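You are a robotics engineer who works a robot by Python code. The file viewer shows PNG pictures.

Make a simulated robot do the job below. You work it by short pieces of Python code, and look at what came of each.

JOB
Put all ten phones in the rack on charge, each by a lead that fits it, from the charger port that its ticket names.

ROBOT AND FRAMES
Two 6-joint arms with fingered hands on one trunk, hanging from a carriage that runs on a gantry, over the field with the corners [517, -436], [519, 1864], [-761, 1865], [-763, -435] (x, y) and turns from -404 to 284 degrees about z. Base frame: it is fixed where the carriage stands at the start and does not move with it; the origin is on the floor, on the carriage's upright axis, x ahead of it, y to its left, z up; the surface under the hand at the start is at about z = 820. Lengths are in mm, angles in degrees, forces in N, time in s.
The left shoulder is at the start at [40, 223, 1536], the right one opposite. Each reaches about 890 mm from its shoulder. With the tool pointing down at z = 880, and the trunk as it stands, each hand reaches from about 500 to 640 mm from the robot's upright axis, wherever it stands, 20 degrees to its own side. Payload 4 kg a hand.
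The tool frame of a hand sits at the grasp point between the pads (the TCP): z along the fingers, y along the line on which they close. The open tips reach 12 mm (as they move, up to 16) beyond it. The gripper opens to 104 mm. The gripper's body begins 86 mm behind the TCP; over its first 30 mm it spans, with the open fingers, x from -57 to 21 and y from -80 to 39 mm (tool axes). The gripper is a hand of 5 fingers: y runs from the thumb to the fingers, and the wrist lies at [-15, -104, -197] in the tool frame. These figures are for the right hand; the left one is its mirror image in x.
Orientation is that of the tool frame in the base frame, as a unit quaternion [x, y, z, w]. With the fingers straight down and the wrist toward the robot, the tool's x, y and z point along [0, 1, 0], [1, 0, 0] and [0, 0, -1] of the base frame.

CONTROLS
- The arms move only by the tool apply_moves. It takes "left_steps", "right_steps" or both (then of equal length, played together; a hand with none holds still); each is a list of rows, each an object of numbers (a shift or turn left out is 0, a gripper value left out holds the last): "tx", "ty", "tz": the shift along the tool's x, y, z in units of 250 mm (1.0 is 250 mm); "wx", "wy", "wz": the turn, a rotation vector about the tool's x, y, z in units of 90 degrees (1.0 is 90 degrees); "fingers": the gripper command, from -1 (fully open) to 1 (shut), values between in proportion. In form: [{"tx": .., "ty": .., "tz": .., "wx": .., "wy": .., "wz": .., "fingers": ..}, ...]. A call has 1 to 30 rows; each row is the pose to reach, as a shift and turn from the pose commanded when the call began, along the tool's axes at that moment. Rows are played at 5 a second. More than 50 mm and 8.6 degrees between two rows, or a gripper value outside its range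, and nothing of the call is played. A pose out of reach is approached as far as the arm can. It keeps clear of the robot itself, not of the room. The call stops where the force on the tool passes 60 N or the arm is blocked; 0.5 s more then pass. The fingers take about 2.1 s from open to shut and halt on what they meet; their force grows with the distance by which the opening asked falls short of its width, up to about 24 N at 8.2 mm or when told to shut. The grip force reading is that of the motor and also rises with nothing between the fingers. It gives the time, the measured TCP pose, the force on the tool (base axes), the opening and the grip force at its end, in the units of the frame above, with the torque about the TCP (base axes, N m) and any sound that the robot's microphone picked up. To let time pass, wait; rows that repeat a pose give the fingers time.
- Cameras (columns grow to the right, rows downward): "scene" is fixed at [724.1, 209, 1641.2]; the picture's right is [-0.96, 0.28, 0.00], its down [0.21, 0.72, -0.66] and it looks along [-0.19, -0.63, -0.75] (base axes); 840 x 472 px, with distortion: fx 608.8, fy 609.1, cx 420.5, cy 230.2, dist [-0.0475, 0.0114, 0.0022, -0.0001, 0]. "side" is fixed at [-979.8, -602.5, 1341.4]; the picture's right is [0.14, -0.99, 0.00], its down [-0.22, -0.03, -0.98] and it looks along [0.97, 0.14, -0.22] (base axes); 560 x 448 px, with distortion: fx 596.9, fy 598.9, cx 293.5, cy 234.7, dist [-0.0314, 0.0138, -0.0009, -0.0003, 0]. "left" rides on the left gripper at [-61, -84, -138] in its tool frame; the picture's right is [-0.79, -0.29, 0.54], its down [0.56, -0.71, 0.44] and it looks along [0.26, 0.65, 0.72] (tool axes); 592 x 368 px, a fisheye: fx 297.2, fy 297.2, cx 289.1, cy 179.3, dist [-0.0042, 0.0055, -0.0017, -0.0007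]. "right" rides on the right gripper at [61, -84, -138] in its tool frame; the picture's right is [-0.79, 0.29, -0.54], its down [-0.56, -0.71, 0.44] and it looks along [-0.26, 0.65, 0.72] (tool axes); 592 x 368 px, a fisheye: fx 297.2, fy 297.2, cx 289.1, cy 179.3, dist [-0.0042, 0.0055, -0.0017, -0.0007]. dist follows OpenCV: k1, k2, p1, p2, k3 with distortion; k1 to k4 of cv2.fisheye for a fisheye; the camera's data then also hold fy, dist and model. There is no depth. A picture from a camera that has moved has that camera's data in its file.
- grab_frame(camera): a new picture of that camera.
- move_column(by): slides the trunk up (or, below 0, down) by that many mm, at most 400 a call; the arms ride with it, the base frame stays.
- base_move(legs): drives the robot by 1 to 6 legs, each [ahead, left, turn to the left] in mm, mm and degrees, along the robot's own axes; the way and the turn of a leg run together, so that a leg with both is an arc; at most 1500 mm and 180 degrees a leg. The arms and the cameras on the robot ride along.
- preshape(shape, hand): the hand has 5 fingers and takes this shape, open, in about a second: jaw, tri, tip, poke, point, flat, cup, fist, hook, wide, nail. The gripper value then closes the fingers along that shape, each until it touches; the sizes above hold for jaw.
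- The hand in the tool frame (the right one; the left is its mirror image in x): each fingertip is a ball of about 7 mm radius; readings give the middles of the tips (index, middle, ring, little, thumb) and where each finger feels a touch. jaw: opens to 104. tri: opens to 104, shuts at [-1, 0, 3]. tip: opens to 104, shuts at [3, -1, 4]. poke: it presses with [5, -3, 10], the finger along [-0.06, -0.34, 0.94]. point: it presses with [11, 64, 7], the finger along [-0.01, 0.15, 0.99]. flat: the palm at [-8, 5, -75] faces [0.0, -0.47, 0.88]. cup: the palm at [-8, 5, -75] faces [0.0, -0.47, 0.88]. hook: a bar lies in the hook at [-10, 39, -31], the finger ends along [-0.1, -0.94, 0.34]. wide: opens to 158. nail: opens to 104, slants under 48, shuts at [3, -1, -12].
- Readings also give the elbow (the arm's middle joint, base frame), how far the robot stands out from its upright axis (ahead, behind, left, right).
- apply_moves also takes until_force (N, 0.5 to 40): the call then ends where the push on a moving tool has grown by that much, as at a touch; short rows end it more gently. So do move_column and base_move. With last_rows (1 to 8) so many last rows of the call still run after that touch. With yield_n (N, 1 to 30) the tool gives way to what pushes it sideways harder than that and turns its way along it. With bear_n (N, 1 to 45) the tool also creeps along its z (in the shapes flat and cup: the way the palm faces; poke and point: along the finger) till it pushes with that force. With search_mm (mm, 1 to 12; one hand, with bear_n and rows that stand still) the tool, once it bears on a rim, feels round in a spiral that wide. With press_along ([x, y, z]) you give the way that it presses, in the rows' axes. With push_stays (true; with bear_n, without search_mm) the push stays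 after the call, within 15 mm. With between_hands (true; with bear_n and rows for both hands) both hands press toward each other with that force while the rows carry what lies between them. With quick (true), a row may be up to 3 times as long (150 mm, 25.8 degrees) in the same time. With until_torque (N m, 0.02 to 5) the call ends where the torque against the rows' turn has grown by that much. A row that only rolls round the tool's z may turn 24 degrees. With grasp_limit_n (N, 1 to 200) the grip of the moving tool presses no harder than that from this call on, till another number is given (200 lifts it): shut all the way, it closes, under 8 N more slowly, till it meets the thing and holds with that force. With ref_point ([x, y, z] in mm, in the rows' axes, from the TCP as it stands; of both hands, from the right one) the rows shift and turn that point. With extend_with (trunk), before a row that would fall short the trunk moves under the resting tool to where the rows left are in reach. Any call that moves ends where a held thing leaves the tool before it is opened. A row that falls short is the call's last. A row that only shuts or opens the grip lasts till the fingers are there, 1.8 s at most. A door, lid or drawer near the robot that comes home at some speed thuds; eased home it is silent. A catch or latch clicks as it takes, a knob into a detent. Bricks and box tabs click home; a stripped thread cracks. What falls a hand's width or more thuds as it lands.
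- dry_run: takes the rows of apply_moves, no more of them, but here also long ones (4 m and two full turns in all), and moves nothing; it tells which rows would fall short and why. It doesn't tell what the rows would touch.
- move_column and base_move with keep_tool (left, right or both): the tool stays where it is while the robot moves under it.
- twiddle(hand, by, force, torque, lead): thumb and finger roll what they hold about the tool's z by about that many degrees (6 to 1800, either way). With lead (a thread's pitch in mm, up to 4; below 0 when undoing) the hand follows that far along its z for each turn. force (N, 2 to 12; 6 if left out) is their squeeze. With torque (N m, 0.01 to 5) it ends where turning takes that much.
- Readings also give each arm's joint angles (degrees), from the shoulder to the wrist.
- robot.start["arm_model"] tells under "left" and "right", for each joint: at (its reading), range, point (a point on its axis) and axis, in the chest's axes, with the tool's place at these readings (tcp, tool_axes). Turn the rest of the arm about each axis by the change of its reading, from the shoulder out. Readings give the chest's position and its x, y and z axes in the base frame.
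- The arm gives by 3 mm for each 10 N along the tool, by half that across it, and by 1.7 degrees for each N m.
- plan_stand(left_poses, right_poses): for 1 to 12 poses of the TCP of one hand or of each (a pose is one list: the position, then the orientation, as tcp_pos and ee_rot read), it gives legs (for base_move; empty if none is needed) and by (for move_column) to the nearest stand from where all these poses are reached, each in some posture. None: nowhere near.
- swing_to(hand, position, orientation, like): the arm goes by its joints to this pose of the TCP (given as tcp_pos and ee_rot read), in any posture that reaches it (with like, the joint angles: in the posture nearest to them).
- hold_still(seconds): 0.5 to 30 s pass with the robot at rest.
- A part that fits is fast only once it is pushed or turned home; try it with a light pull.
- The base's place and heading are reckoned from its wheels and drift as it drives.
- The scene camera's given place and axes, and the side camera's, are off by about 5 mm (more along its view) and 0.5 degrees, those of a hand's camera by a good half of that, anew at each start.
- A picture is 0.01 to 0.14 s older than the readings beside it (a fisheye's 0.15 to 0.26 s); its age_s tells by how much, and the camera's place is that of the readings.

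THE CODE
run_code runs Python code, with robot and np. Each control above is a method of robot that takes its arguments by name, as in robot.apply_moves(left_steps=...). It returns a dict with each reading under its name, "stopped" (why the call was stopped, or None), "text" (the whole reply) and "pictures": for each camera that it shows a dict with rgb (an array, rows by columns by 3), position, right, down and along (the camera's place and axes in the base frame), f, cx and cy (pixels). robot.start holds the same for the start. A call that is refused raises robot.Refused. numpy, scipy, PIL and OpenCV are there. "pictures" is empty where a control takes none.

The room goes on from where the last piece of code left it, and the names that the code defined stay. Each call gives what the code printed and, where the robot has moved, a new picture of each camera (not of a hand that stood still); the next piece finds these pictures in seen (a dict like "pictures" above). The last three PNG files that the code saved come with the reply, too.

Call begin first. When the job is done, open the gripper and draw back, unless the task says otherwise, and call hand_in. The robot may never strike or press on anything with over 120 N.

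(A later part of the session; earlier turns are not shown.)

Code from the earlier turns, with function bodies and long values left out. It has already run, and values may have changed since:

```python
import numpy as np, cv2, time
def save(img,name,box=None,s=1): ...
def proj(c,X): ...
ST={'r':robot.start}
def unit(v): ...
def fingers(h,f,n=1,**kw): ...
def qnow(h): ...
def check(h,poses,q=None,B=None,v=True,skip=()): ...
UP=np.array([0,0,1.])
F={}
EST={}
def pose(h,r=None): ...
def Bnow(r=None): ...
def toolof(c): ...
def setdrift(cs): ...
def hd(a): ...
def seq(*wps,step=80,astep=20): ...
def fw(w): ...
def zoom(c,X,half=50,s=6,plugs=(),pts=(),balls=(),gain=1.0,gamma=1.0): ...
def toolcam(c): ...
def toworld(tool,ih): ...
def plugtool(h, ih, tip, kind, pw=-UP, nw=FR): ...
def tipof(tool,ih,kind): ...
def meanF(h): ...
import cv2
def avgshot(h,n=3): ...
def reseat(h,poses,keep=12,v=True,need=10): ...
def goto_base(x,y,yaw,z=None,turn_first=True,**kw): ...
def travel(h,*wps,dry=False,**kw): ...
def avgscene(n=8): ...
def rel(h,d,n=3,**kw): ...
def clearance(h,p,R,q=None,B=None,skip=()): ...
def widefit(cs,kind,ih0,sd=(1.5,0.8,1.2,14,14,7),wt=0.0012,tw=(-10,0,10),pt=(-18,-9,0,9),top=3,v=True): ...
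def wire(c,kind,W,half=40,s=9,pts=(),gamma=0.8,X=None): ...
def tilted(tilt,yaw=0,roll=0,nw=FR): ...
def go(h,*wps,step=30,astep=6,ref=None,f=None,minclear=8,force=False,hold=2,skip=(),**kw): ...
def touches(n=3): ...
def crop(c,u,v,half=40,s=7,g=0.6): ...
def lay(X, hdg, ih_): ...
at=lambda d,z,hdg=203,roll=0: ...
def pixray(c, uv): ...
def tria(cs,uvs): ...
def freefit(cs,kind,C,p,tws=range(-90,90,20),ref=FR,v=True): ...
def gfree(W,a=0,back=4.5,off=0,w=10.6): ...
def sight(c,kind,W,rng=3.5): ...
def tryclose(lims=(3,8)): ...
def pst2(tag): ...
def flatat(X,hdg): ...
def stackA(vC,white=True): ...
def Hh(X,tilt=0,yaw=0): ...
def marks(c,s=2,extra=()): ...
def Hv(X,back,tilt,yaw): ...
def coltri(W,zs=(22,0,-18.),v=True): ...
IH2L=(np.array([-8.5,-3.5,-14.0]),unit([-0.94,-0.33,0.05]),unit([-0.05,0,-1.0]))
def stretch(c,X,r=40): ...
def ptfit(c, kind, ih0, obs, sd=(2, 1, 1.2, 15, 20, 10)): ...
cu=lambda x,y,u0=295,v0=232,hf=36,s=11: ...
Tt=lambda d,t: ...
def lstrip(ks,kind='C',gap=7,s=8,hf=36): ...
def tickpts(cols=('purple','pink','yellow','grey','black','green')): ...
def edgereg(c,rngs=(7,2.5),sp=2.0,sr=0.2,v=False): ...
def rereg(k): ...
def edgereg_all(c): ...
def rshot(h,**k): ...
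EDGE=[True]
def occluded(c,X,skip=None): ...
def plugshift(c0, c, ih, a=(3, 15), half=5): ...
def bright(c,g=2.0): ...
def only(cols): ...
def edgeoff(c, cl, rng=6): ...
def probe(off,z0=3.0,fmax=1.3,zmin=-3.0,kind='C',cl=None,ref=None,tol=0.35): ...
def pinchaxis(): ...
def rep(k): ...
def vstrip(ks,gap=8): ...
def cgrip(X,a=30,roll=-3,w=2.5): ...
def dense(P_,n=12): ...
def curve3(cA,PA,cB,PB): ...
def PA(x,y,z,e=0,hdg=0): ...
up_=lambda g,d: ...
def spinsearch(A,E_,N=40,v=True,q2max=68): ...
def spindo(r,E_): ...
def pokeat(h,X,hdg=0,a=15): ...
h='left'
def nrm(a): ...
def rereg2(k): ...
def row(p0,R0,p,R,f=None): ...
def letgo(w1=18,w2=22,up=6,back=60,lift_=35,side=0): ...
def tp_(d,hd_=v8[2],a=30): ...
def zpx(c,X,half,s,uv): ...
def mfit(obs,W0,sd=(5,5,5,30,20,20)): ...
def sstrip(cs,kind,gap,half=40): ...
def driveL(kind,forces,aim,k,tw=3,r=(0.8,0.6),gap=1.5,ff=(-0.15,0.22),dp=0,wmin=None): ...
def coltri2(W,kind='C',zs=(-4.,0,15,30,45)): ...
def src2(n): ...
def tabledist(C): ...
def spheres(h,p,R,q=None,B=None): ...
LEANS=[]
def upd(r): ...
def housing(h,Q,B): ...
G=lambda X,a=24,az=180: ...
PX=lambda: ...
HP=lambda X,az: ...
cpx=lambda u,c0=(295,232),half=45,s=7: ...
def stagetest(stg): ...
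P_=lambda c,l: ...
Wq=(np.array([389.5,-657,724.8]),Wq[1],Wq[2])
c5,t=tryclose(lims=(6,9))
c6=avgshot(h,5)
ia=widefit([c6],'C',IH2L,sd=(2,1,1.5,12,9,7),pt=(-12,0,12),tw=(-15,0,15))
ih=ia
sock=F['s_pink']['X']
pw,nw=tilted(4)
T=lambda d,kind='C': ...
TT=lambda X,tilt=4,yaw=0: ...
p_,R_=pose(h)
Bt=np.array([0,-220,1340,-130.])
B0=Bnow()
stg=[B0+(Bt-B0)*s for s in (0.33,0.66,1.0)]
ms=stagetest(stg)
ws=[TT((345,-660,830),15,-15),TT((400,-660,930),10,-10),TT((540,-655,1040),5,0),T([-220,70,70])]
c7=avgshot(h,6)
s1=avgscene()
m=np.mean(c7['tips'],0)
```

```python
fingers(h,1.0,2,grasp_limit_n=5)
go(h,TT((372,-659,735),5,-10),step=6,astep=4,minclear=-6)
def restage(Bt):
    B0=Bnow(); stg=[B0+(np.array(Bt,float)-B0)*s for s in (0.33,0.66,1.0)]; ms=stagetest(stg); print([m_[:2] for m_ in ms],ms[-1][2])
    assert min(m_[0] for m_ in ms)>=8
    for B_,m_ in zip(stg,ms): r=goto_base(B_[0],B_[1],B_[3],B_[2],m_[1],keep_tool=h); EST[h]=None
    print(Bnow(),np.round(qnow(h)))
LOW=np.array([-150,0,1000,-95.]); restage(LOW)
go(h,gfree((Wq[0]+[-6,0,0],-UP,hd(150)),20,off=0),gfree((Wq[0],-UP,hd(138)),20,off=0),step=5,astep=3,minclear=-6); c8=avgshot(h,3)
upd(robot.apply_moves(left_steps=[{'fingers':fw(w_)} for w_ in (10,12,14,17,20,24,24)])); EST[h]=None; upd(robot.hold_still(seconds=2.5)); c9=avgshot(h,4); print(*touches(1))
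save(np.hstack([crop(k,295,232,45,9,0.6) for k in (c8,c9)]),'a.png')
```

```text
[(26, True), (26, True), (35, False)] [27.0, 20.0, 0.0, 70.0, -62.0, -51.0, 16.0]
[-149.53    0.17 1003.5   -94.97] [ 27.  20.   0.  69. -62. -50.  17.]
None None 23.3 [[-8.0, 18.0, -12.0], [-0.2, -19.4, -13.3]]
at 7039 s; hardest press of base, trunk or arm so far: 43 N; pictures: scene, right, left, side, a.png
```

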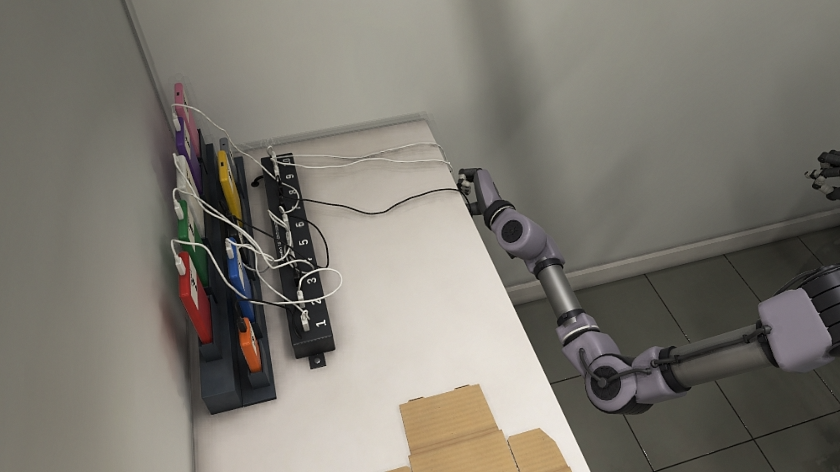

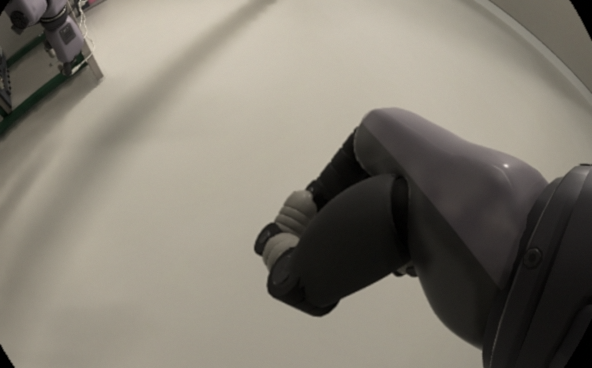

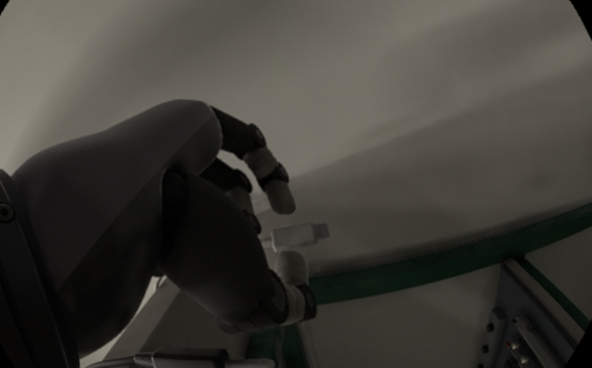

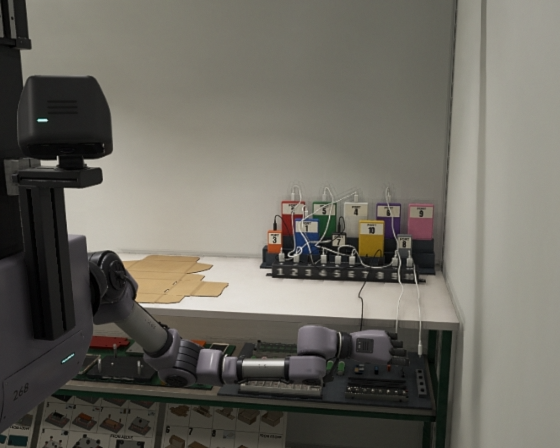

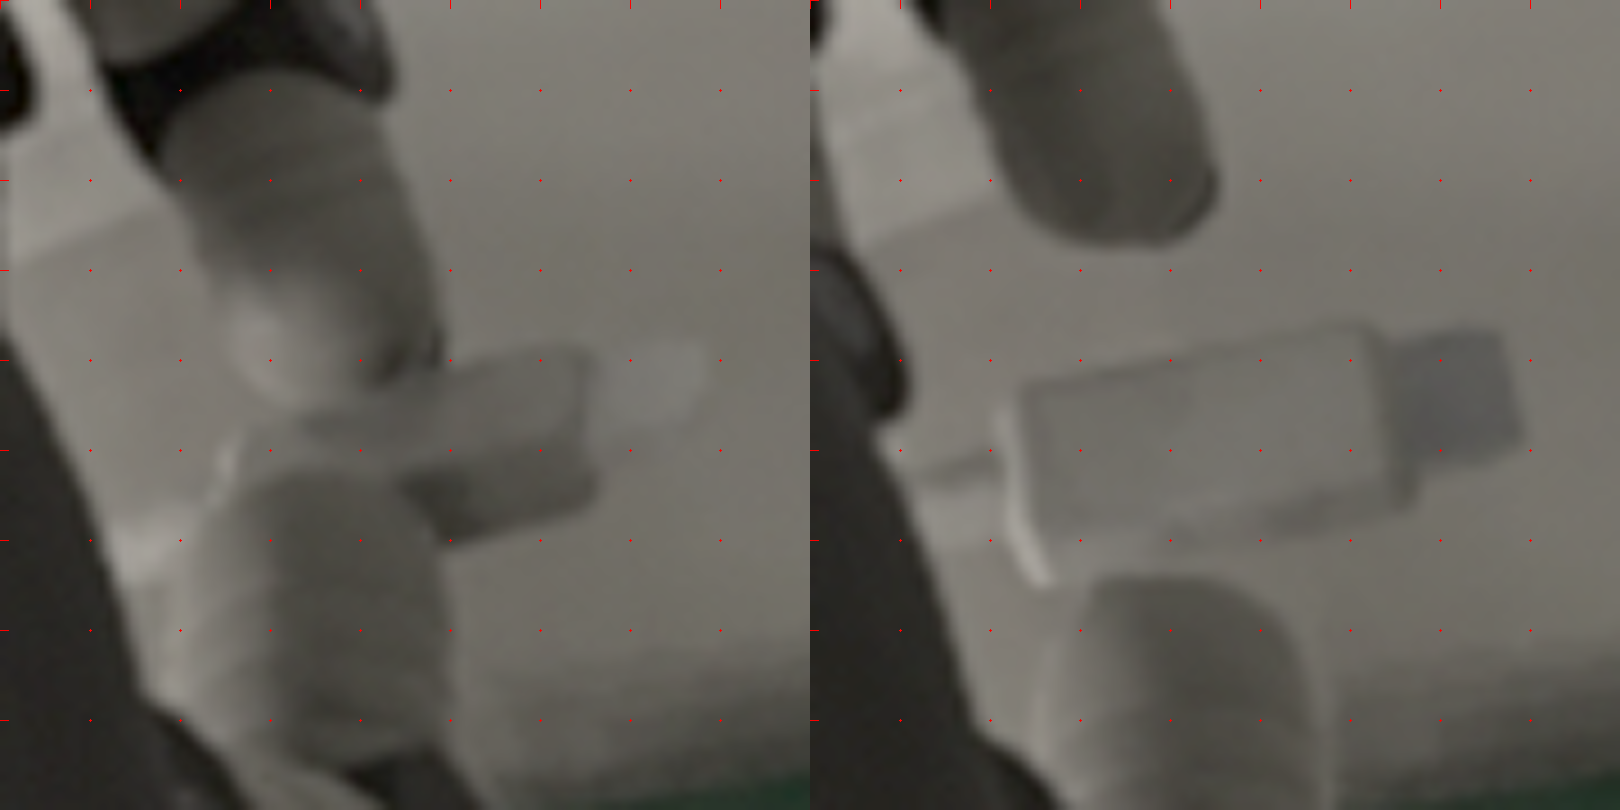

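```python
def threeview(W,kind='C',azs=(180,158,136),a=22,off=22):
    cs=[]; p_,R_=pose(h); go(h,(p_-26*R_[:,2],R_),step=5,minclear=-6)
    for az in azs:
        go(h,gfree((W[0],-UP,hd(az)),a,off=off+10),gfree((W[0],-UP,hd(az)),a,off=off),step=8,astep=4,minclear=-6); upd(robot.hold_still(seconds=1.0)); cs.append(avgshot(h,5))
    for it in range(2):
        uv=[sight(c,kind,W) for c in cs]; X1,e1=tria(cs,[u_[0] for u_ in uv]); W=(X1,W[1],W[2]); print(np.round(X1,1),e1,[round(float(u_[1]),2) for u_ in uv])
    return W,cs
W4,cs=threeview((Wq[0],-UP,hd(133)))
save(np.hstack([wire(k,'C',W4,38,8,gamma=0.65) for k in cs]),'a.png')
```

```text
[ 390.4 -657.3  725.6] [[0.4, 0.4], [-0.1, -0.8], [-0.4, 0.5]] [0.25, 0.26, 0.14]
[ 391.4 -658.   725.7] [[0.0, 0.3], [-0.1, -0.5], [0.1, 0.2]] [0.24, 0.25, 0.14]
at 7053 s; hardest press of base, trunk or arm so far: 43 N; pictures: scene, left, side, a.png
```

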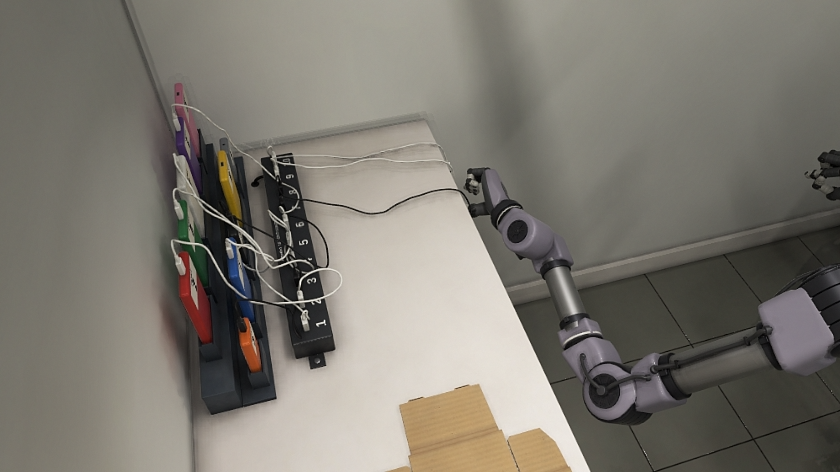

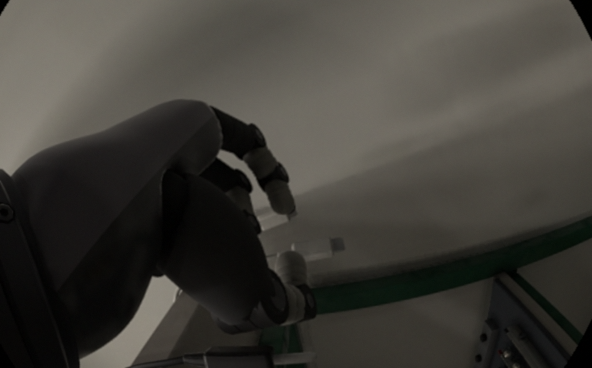

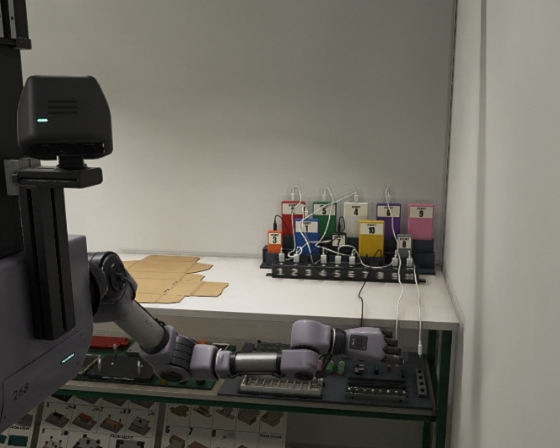

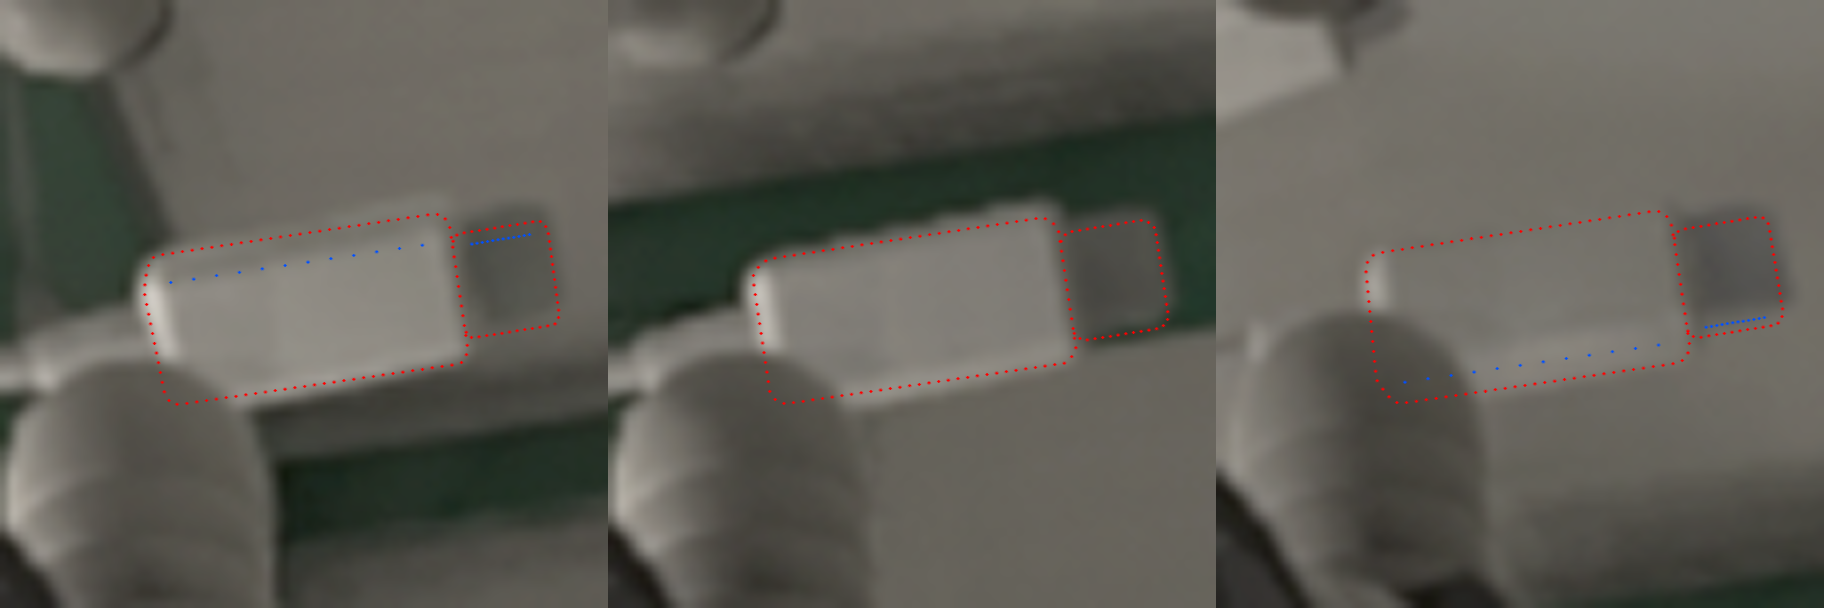

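```python
def around(W,az,a=24,deep=1.5,kind='C'):
    Wg=(W[0],W[1],hd(az)); g=gfree(Wg,a,off=-deep); o=check(h,seq(pose(h),g,step=20,astep=8),v=False); C_,r_=spheres(h,*g,o['q'],Bnow()); d_=tabledist(C_)-r_; print('slab',round(d_.min()),int(d_.argmin())); assert d_.min()>6
    goal=g[1].T@(W[0]-g[0]); go(h,gfree(Wg,a,off=16),step=5,astep=2,minclear=-6); upd(robot.hold_still(seconds=0.8)); c2=avgshot(h,4); u_,s_,x_=sight(c2,kind,W)
    d_=pixray(c2,u_); X2=c2['position']+d_*((W[0]-c2['position'])@d_); tl=toolof(c2); dd=tl[1].T@(X2-tl[0])-goal; print(goal,X2,dd)
    rel(h,tl[1]@dd,n=8); upd(robot.hold_still(seconds=1.5)); c3=avgshot(h,4); tl3=toolof(c3); W3=(X2,W[1],W[2]); u_,s_,x_=sight(c3,kind,W3); ug=proj(c3,tl3[0]+tl3[1]@goal); print('now',tl3[1].T@(X2-tl3[0]),u_,x_,ug,ST['r'].get(h+'_touch'),LEANS[-1:])
    return c2,c3,W3,u_,ug
c2,c3,W3,u_,ug=around((np.array([391,-657.7,725.7]),-UP,hd(135)),138)
save(np.hstack([wire(c2,'C',W3,42,7,gamma=0.65),wire(c3,'C',W3,42,7,gamma=0.65),crop(c3,295,232,42,7,0.6)]),'a.png')
```

```text
slab 18 3
[ -7.66  -2.   -12.22] [ 390.12 -658.11  726.01] [-0.14 -0.83 16.16]
now [-7.72 -2.11 -9.59] [293.58 233.29] [0.3  0.03] [290.74 232.23] None []
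at 7060 s; hardest press of base, trunk or arm so far: 43 N; pictures: scene, left, side, a.png
```

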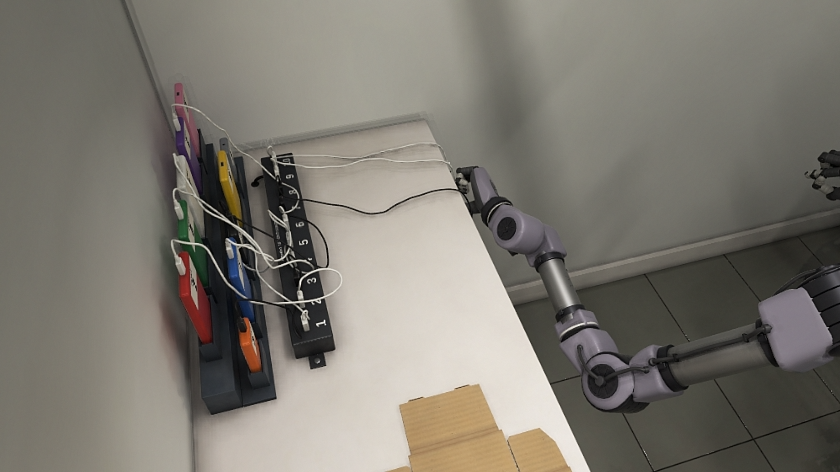

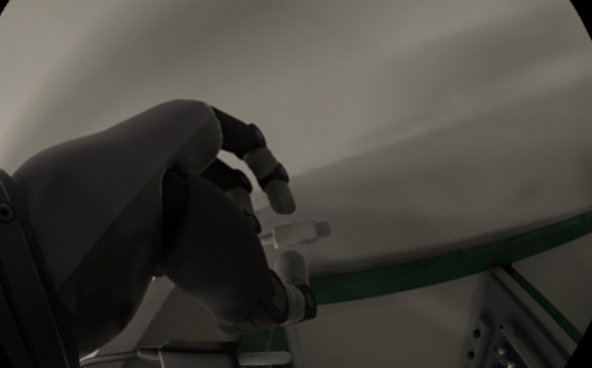

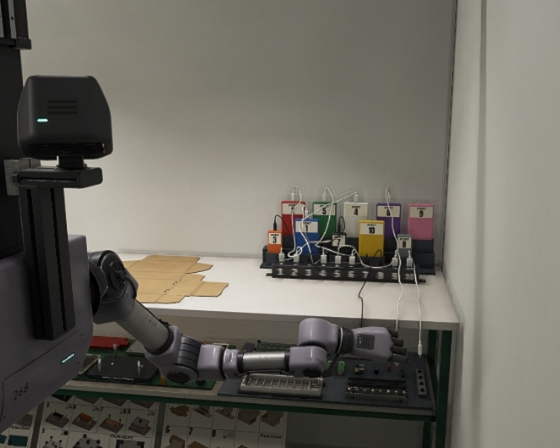

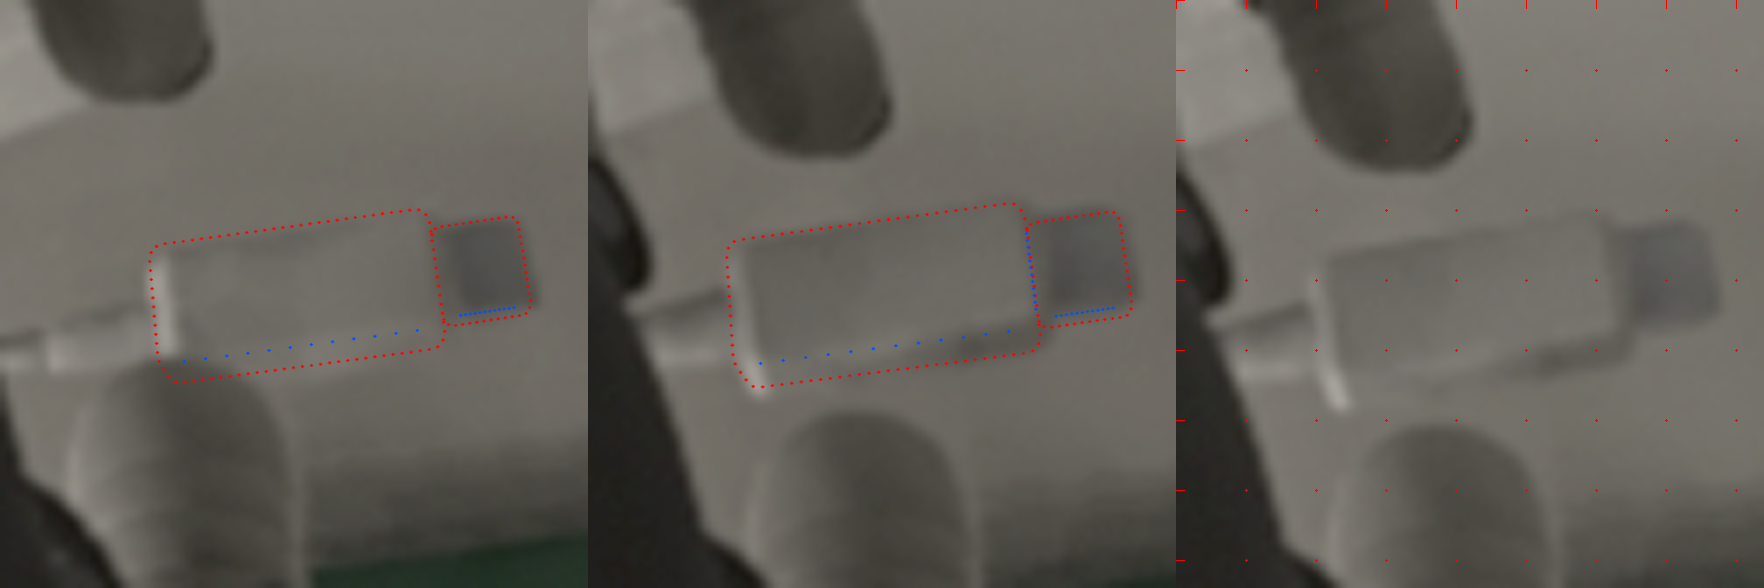

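```python
rel(h,pose(h)[1]@np.array([0,0,3.0]),n=2); upd(robot.hold_still(seconds=1.0)); c3=avgshot(h,3); tl3=toolof(c3); print(tl3[1].T@(W3[0]-tl3[0]),sight(c3,'C',W3))
c4,t=tryclose(lims=(2.5,3)); c5,t=tryclose(lims=(6,10))
ia=widefit([c5],'C',ih,sd=(2,1,1.0,12,9,7),pt=(-12,0,12),tw=(-15,0,15)); print(ia)
save(np.hstack([crop(k,295,232,38,6,0.6) for k in (c3,c4,c5)]+[wire(c5,'C',toworld(toolof(c5),ia),38,6,gamma=0.6)]),'a.png')
```

```text
[ -6.77  -0.42 -13.62] (array([289.21, 232.37]), np.float64(0.17717816169038714), array([-1.46,  0.95]))
[ -5.4   2.2 -12.1] [ -1.2  -9.  -13.4] 2.9 [[-5.9, 5.9, -12.3], [0.0, -13.2, -13.1]]
[ -4.8   2.9 -11.9] [ -1.2  -8.5 -12.8] 1.9 [[-6.0, 4.8, -11.7], [0.6, -11.8, -13.0]]
 wide [(0.149, [-1.5, 0.4, 0.4, 5.1, 0.8, -0.3]), (0.149, [-1.5, 1.2, 0.5, -4.1, 2.1, -1.8]), (0.132, [-1.9, 1.2, 0.3, 5.2, 10.6, -0.5])]
(array([ -6.43,  -3.89, -10.95]), array([-0.89, -0.37,  0.26]), array([-0.17, -0.26, -0.95]))
at 7073 s; hardest press of base, trunk or arm so far: 43 N; pictures: scene, left, side, a.png
```

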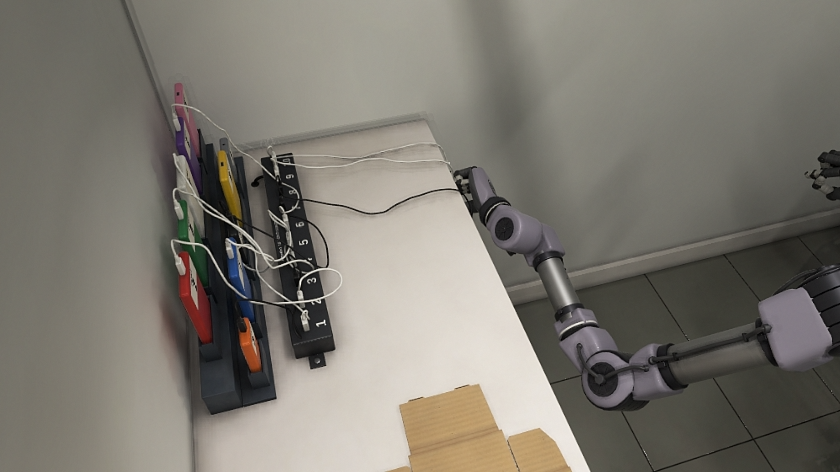

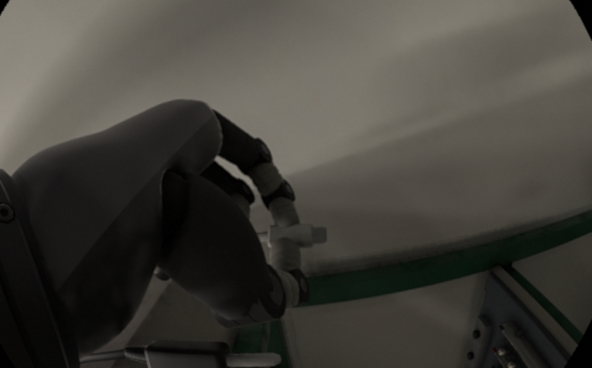

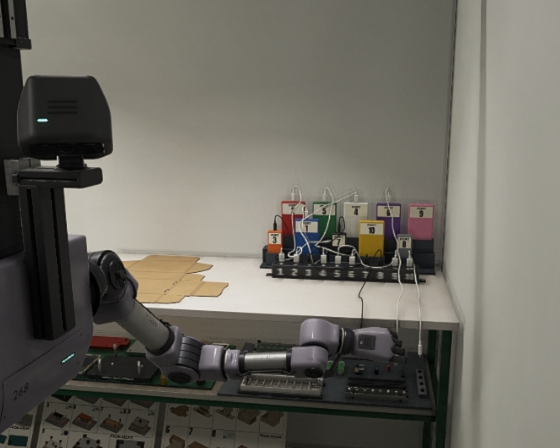

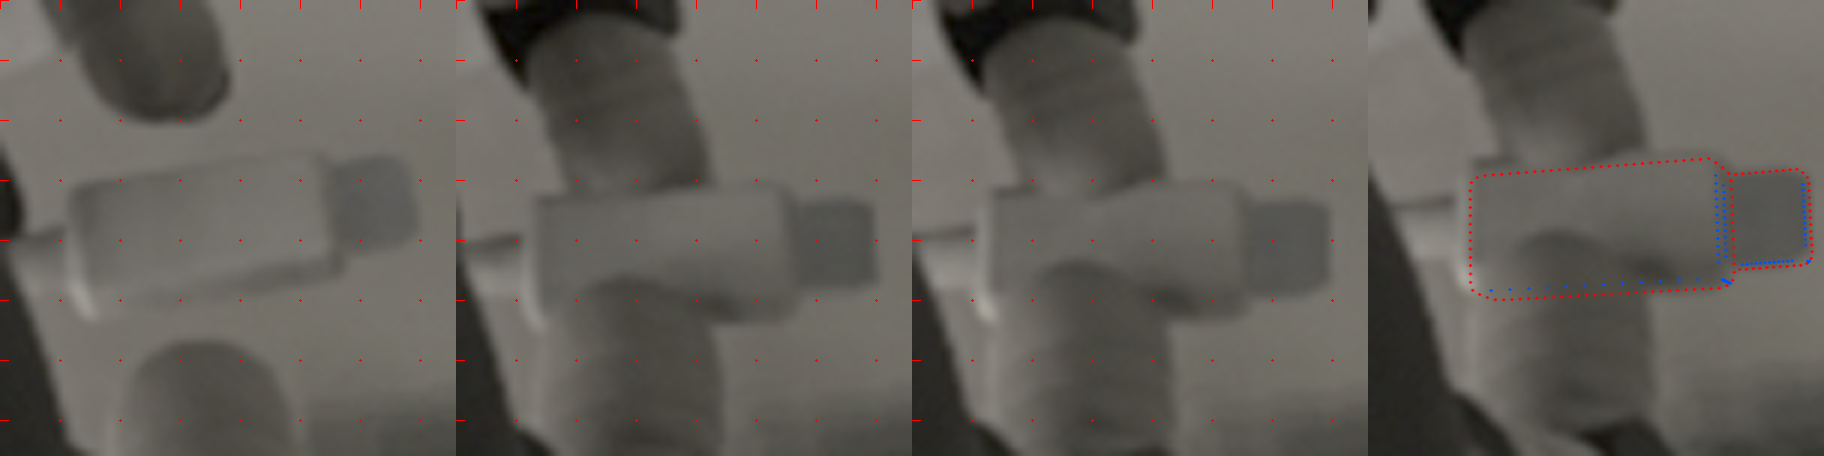

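```python
ih=widefit([c5],'C',(np.array([-8,-4.5,-14.]),ia[1],unit([-0.25,-0.1,-0.96])),sd=(2,1,1.0,12,9,7),pt=(-10,0,10),tw=(-10,0,10)); print(ih)
tp=tipof(pose(h),ih,'C'); print(tp)
ws=[TT(tp+[-3,0,4],0,-25),TT(tp+[-8,0,12],3,-10),TT((370,-658,765),10,-10)]; print(check(h,seq(pose(h),*ws,step=15,astep=6),v=False))
go(h,*ws,step=6,astep=3,minclear=-6); print(*touches(2),meanF(h)); c6=avgshot(h,4)
restage([0,-170,1340,-125]); c7=avgshot(h,4); print(*touches(2))
save(np.hstack([wire(k,'C',toworld(toolof(k),ih),40,7,gamma=0.6) for k in (c5,c6,c7)]),'a.png')
```

```text
wide [(0.154, [-0.3, 0.7, -1.3, -3.6, 2.0, -3.4]), (0.154, [0.1, 0.4, -0.5, -0.9, -1.5, -4.7]), (0.152, [-0.0, 1.0, -0.2, -0.2, 1.5, -5.5])]
(array([ -7.49,  -3.87, -12.73]), array([-0.86, -0.42,  0.29]), array([-0.31, -0.06, -0.95]))
[ 394.79 -652.78  707.12]
{'n': 12, 'bad': None, 'margin': 42, 'jump': 19, 'clear': (-2.9, 'table', 9, 0), 'q': array([ 24.,  24.,   0.,  81., -42., -49.,   9.])}
[ -5.    3.2 -12. ] [ -0.8  -8.9 -13. ] 1.9 [[-6.0, 4.8, -11.7], [0.6, -11.8, -13.0]] [-0.55  0.14 -0.32]
[(21, False), (19, True), (19, True)] [-28.0, 21.0, 0.0, 71.0, -75.0, -69.0, 84.0]
[  -0.49 -169.79 1337.   -124.92] [-28.  21.   0.  72. -74. -70.  82.]
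[ -5.8   3.4 -12. ] [ -2.5  -9.  -13. ] 2.3 [[-6.4, 4.6, -11.4], [-1.0, -12.0, -13.0]]
at 7101 s; hardest press of base, trunk or arm so far: 43 N; pictures: scene, right, left, side, a.png
```

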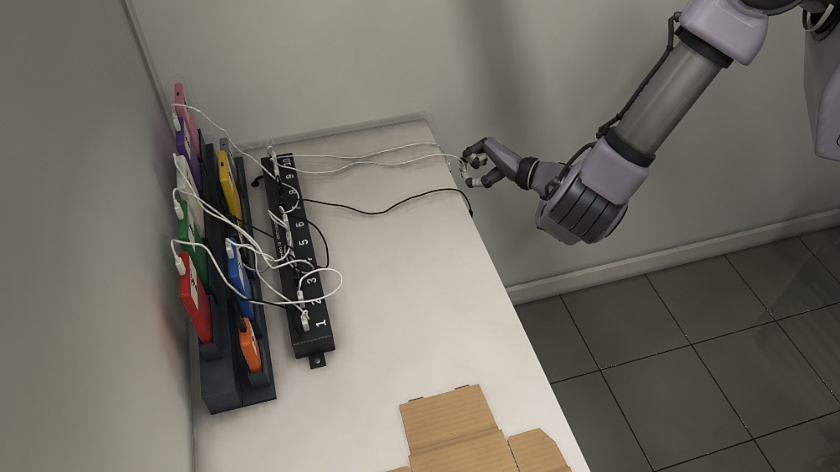

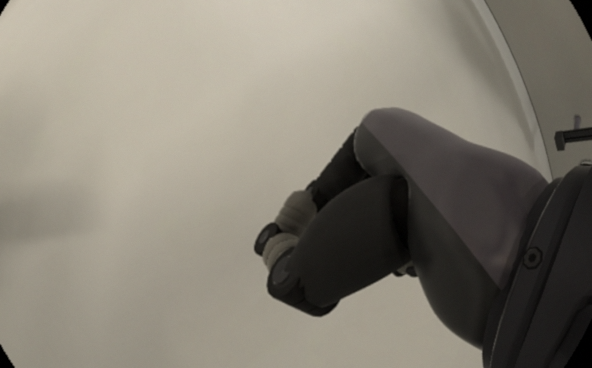

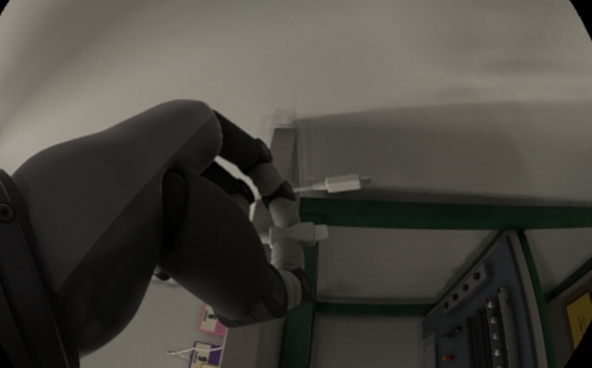

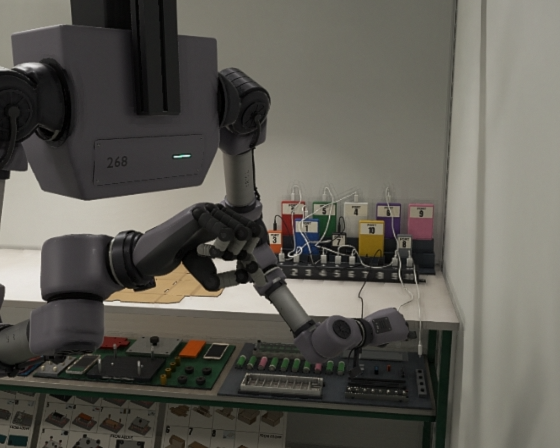

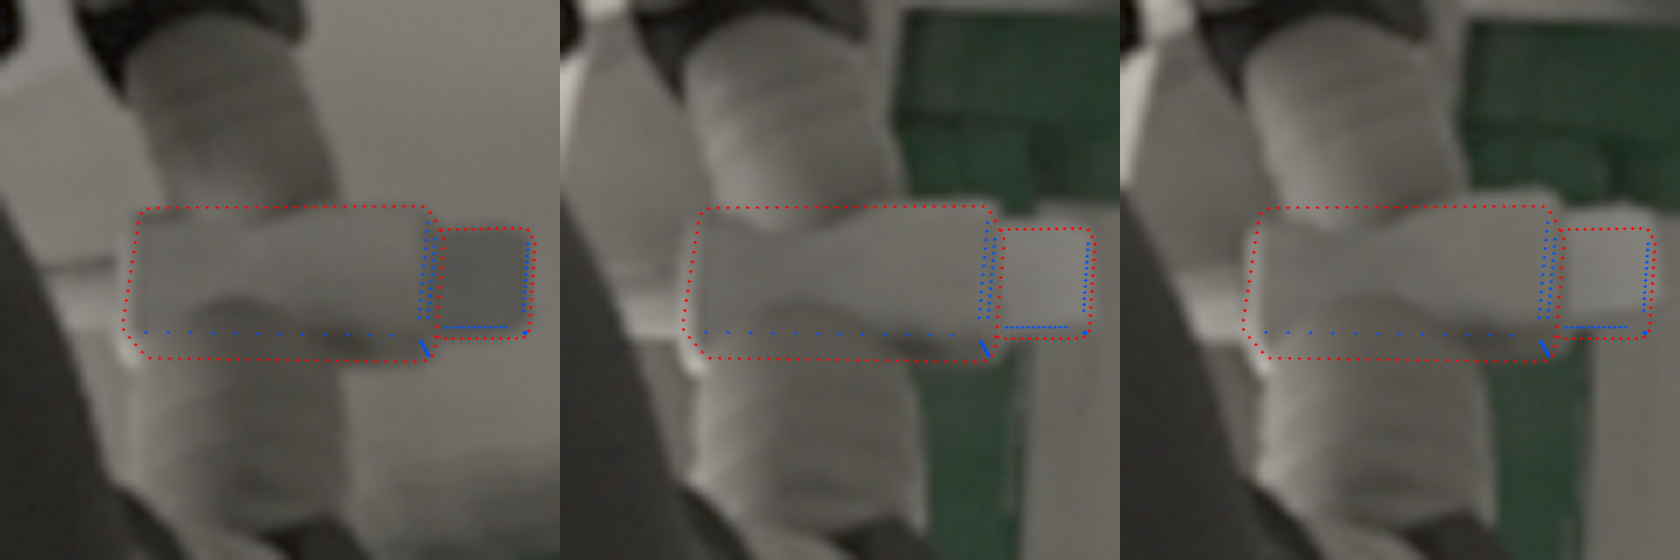

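```python
ws=[TT((365,-658,830),20,-12),TT((410,-658,930),18,-10),TT((540,-655,1030),10,0),T([-220,70,70])]
travel(h,*ws,step=20,minclear=-2); print(*touches(2))
ps=seq(T([-220,70,70]),T([-70,10,70]),T([-12,0,40]),T([0,0,0]),T([0,0,-8]),T([-50,10,25])); reseat(h,ps,keep=24,need=20); EST[h]=None
EDGE[0]=True; TP=only(['pink','purple','white','grey','yellow'])
c1=rshot(h,wide=True); print(c1['n'],Bnow(),np.round(qnow(h)))
if c1['n']>=5: setdrift([c1])
print(check(h,ps)); c1=avgshot(h,5); print(*touches(2)); save(np.hstack([cv2.resize(marks(c1),None,fx=1,fy=1)[:560] if False else wire(c1,'C',toworld(toolof(c1),ih),40,7,gamma=0.8)]),'a.png')
```

```text
stand [   0.  -20. 1340. -110.] poses 10 score 33 [-14  68  75 -27 -59  54]
[ -5.    1.8 -12. ] [ -2.   -9.1 -12.7] 1.7 [[-6.5, 4.5, -12.3], [-0.9, -12.2, -12.7]]
reseat 33 [ 150.  -70. 1340. -110.] way 33 [-13  56 102 -35 -82  39] [ -3  58  61 -40 -49  55]
19 [ 151.29  -71.76 1336.4  -109.89] [-12.  55.   0. 102. -35. -82.  39.]
drift yaw -0.05 at work [ 0.61  1.32 -0.  ]
{'n': 8, 'bad': None, 'margin': 32, 'jump': 24, 'clear': (-1.0, 'pink', 10, 6), 'q': array([ -3.,  59.,   0.,  62., -39., -49.,  54.])}
{'n': 8, 'bad': None, 'margin': 32, 'jump': 24, 'clear': (-1.0, 'pink', 10, 6), 'q': array([ -3.,  59.,   0.,  62., -39., -49.,  54.])}
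[ -5.    3.3 -12.1] [ -2.  -9. -13.] 1.8 [[-5.9, 4.2, -10.4], [-1.2, -11.5, -12.8]]
at 7121 s; hardest press of base, trunk or arm so far: 43 N; pictures: scene, right, left, side, a.png
```

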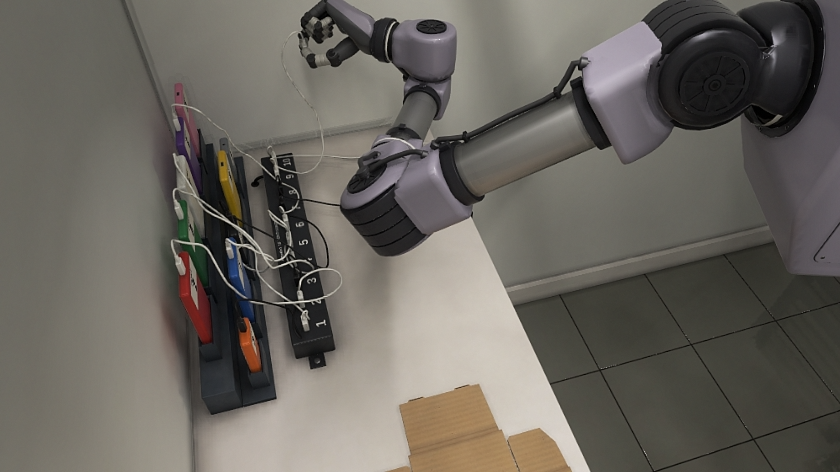

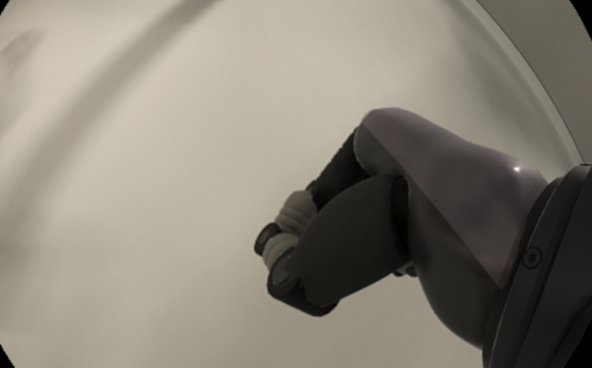

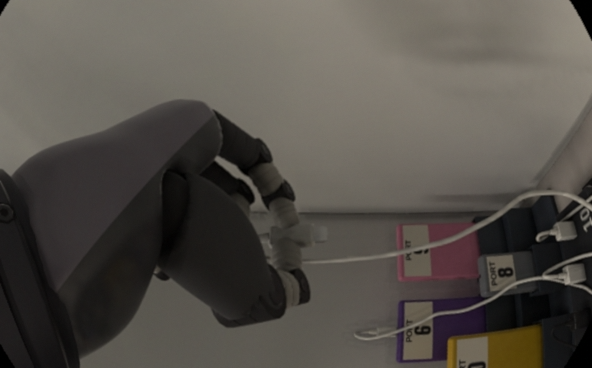

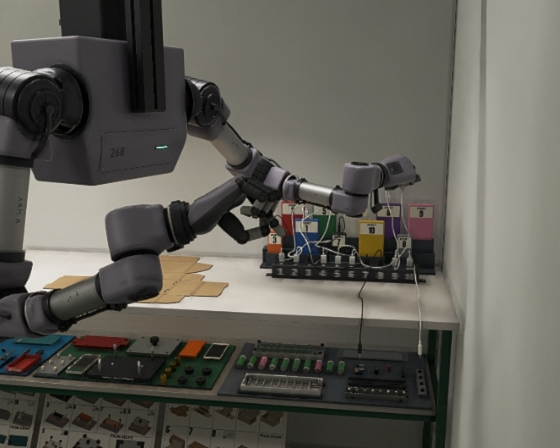

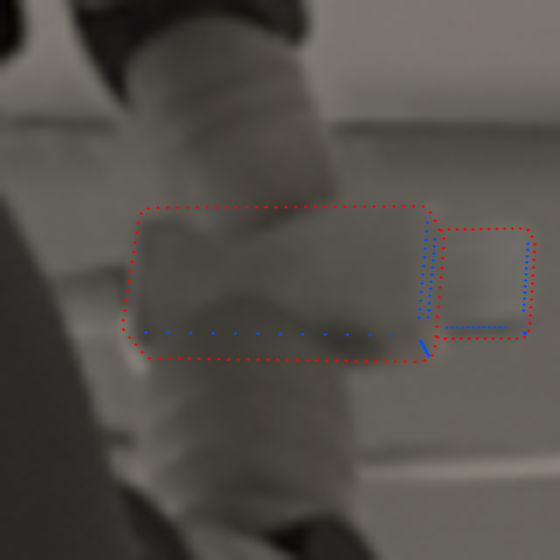

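```python
TP=only(['pink','purple','white'])
r=go(h,T([-110,35,70]),T([-55,10,55]),T([-14,3,28]),step=12,astep=5,minclear=0); c2=avgshot(h,8); s1=avgscene(); print(c2['n'],c2.get('ne'),*touches(),meanF(h),np.round(qnow(h)))
ih2=widefit([c2],'C',ih,sd=(2,1,1.0,12,9,7),pt=(-12,0,12),tw=(-10,0,10)); print(ih2)
Wt=toworld(toolof(c2),ih2)
save(np.hstack([wire(stretch(c2,Wt[0],22),'C',Wt,40,7,gamma=1.0),zoom(c2,sock+[0,0,10],70,4,pts=[sock],gamma=0.7),zoom(s1,sock+[-8,0,30],35,8,plugs=[('C',*Wt)],pts=[sock])]),'a.png')
```

```text
5 90 [ -5.    3.2 -12.2] [ -1.9  -9.2 -13. ] 1.8 [[-5.9, 4.2, -10.4], [-1.2, -11.5, -12.8]] [-0.25  0.13 -0.18] [  2.  59.   0.  52. -43. -42.  57.]
 wide [(0.097, [0.5, -0.3, -0.2, 2.7, -6.8, 2.0]), (0.097, [0.2, 1.1, 0.2, -3.1, 1.9, 1.4]), (0.088, [0.1, 1.3, 0.2, -7.0, 11.3, 5.3])]
(array([ -7.93,  -4.24, -12.79]), array([-0.9 , -0.4 ,  0.18]), array([-0.18, -0.05, -0.98]))
at 7128 s; hardest press of base, trunk or arm so far: 43 N; pictures: scene, left, side, a.png
```

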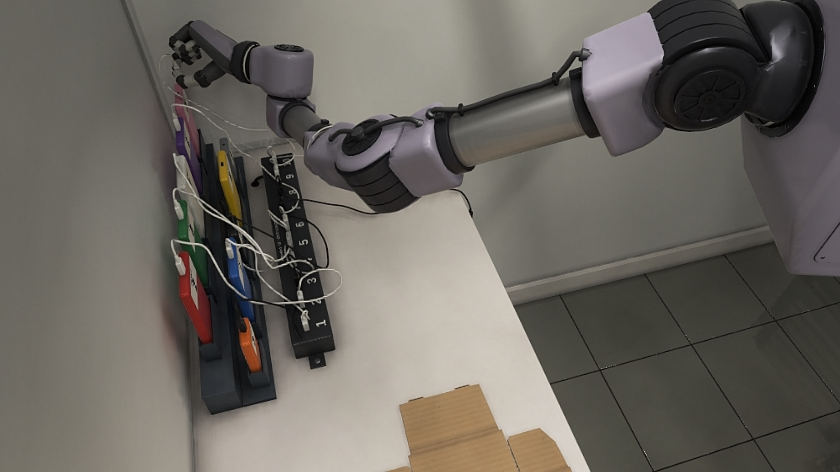

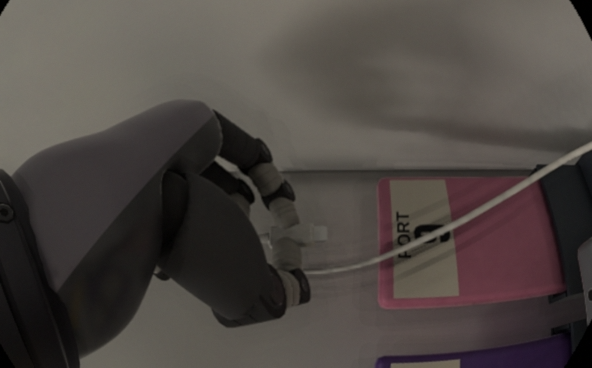

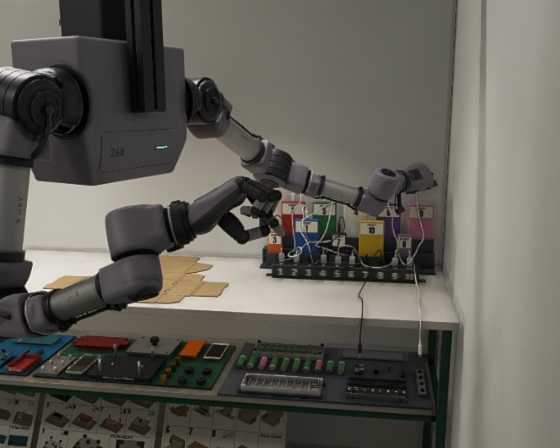

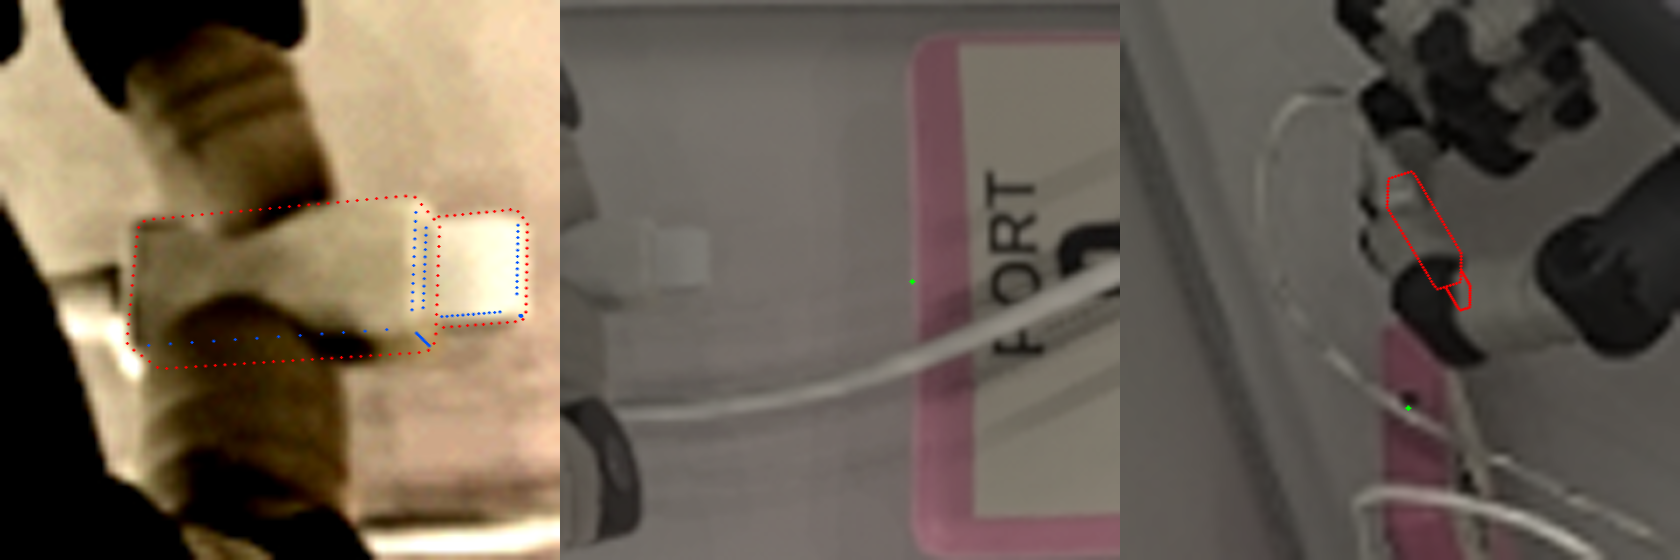

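```python
def repitch(ih,pz,tipz):
    ct=toolcam(c2); o=ct['position']; tip=ih[0]+18.25*ih[1]; rear=ih[0]-11.25*ih[1]; rt=unit(tip-o); rr=unit(rear-o); tip=o+rt*(tipz-o[2])/rt[2]; rear=o+rr*(tipz-29.5*pz-o[2])/rr[2]
    p=unit(tip-rear); n=unit(ih[2]-p*(p@ih[2])); print('len',np.linalg.norm(tip-rear)); return (tip-18.25*p,p,n)
ih=repitch(ih2,0.27,-8.7); print(ih)
pw,nw=tilted(3,-3,10); print([clearance(h,*T([0,0,z]))[:3] for z in (6,0,-3,-7)])
go(h,T([-4,0,16]),T([0,0,6]),step=4,astep=3,minclear=-10); c3=avgshot(h,8); s1=avgscene(); print(c3['n'],c3.get('ne'),*touches(),meanF(h),edgeoff(c3,'pink'))
Wt=toworld(toolof(c3),ih); print(tipof(toolof(c3),ih,'C')-sock)
save(np.hstack([wire(stretch(c3,Wt[0],22),'C',Wt,40,7,[sock],gamma=1.0),zoom(c3,sock+[0,0,10],70,4,pts=[sock],gamma=0.7),zoom(s1,sock+[-3,0,15],28,10,plugs=[('C',*Wt)],pts=[sock],gamma=0.7)]),'a.png')
```

```text
len 28.38158670161935
(array([ -7.83,  -4.6 , -13.82]), array([-0.89, -0.35,  0.28]), array([-0.27, -0.08, -0.96]))
[(1.0, 'wally', 6), (1.0, 'wally', 6), (1.0, 'wally', 6), (1.0, 'wally', 6)]
5 108 [ -5.1   2.5 -12.1] [ -0.7  -8.8 -13. ] 1.8 [[-6.5, 4.8, -11.5], [0.2, -11.0, -13.0]] [-0.13  0.14 -0.1 ] [0.17, -0.04, 0.22]
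[ 1.72 -1.06  8.19]
at 7132 s; hardest press of base, trunk or arm so far: 43 N; pictures: scene, left, side, a.png
```

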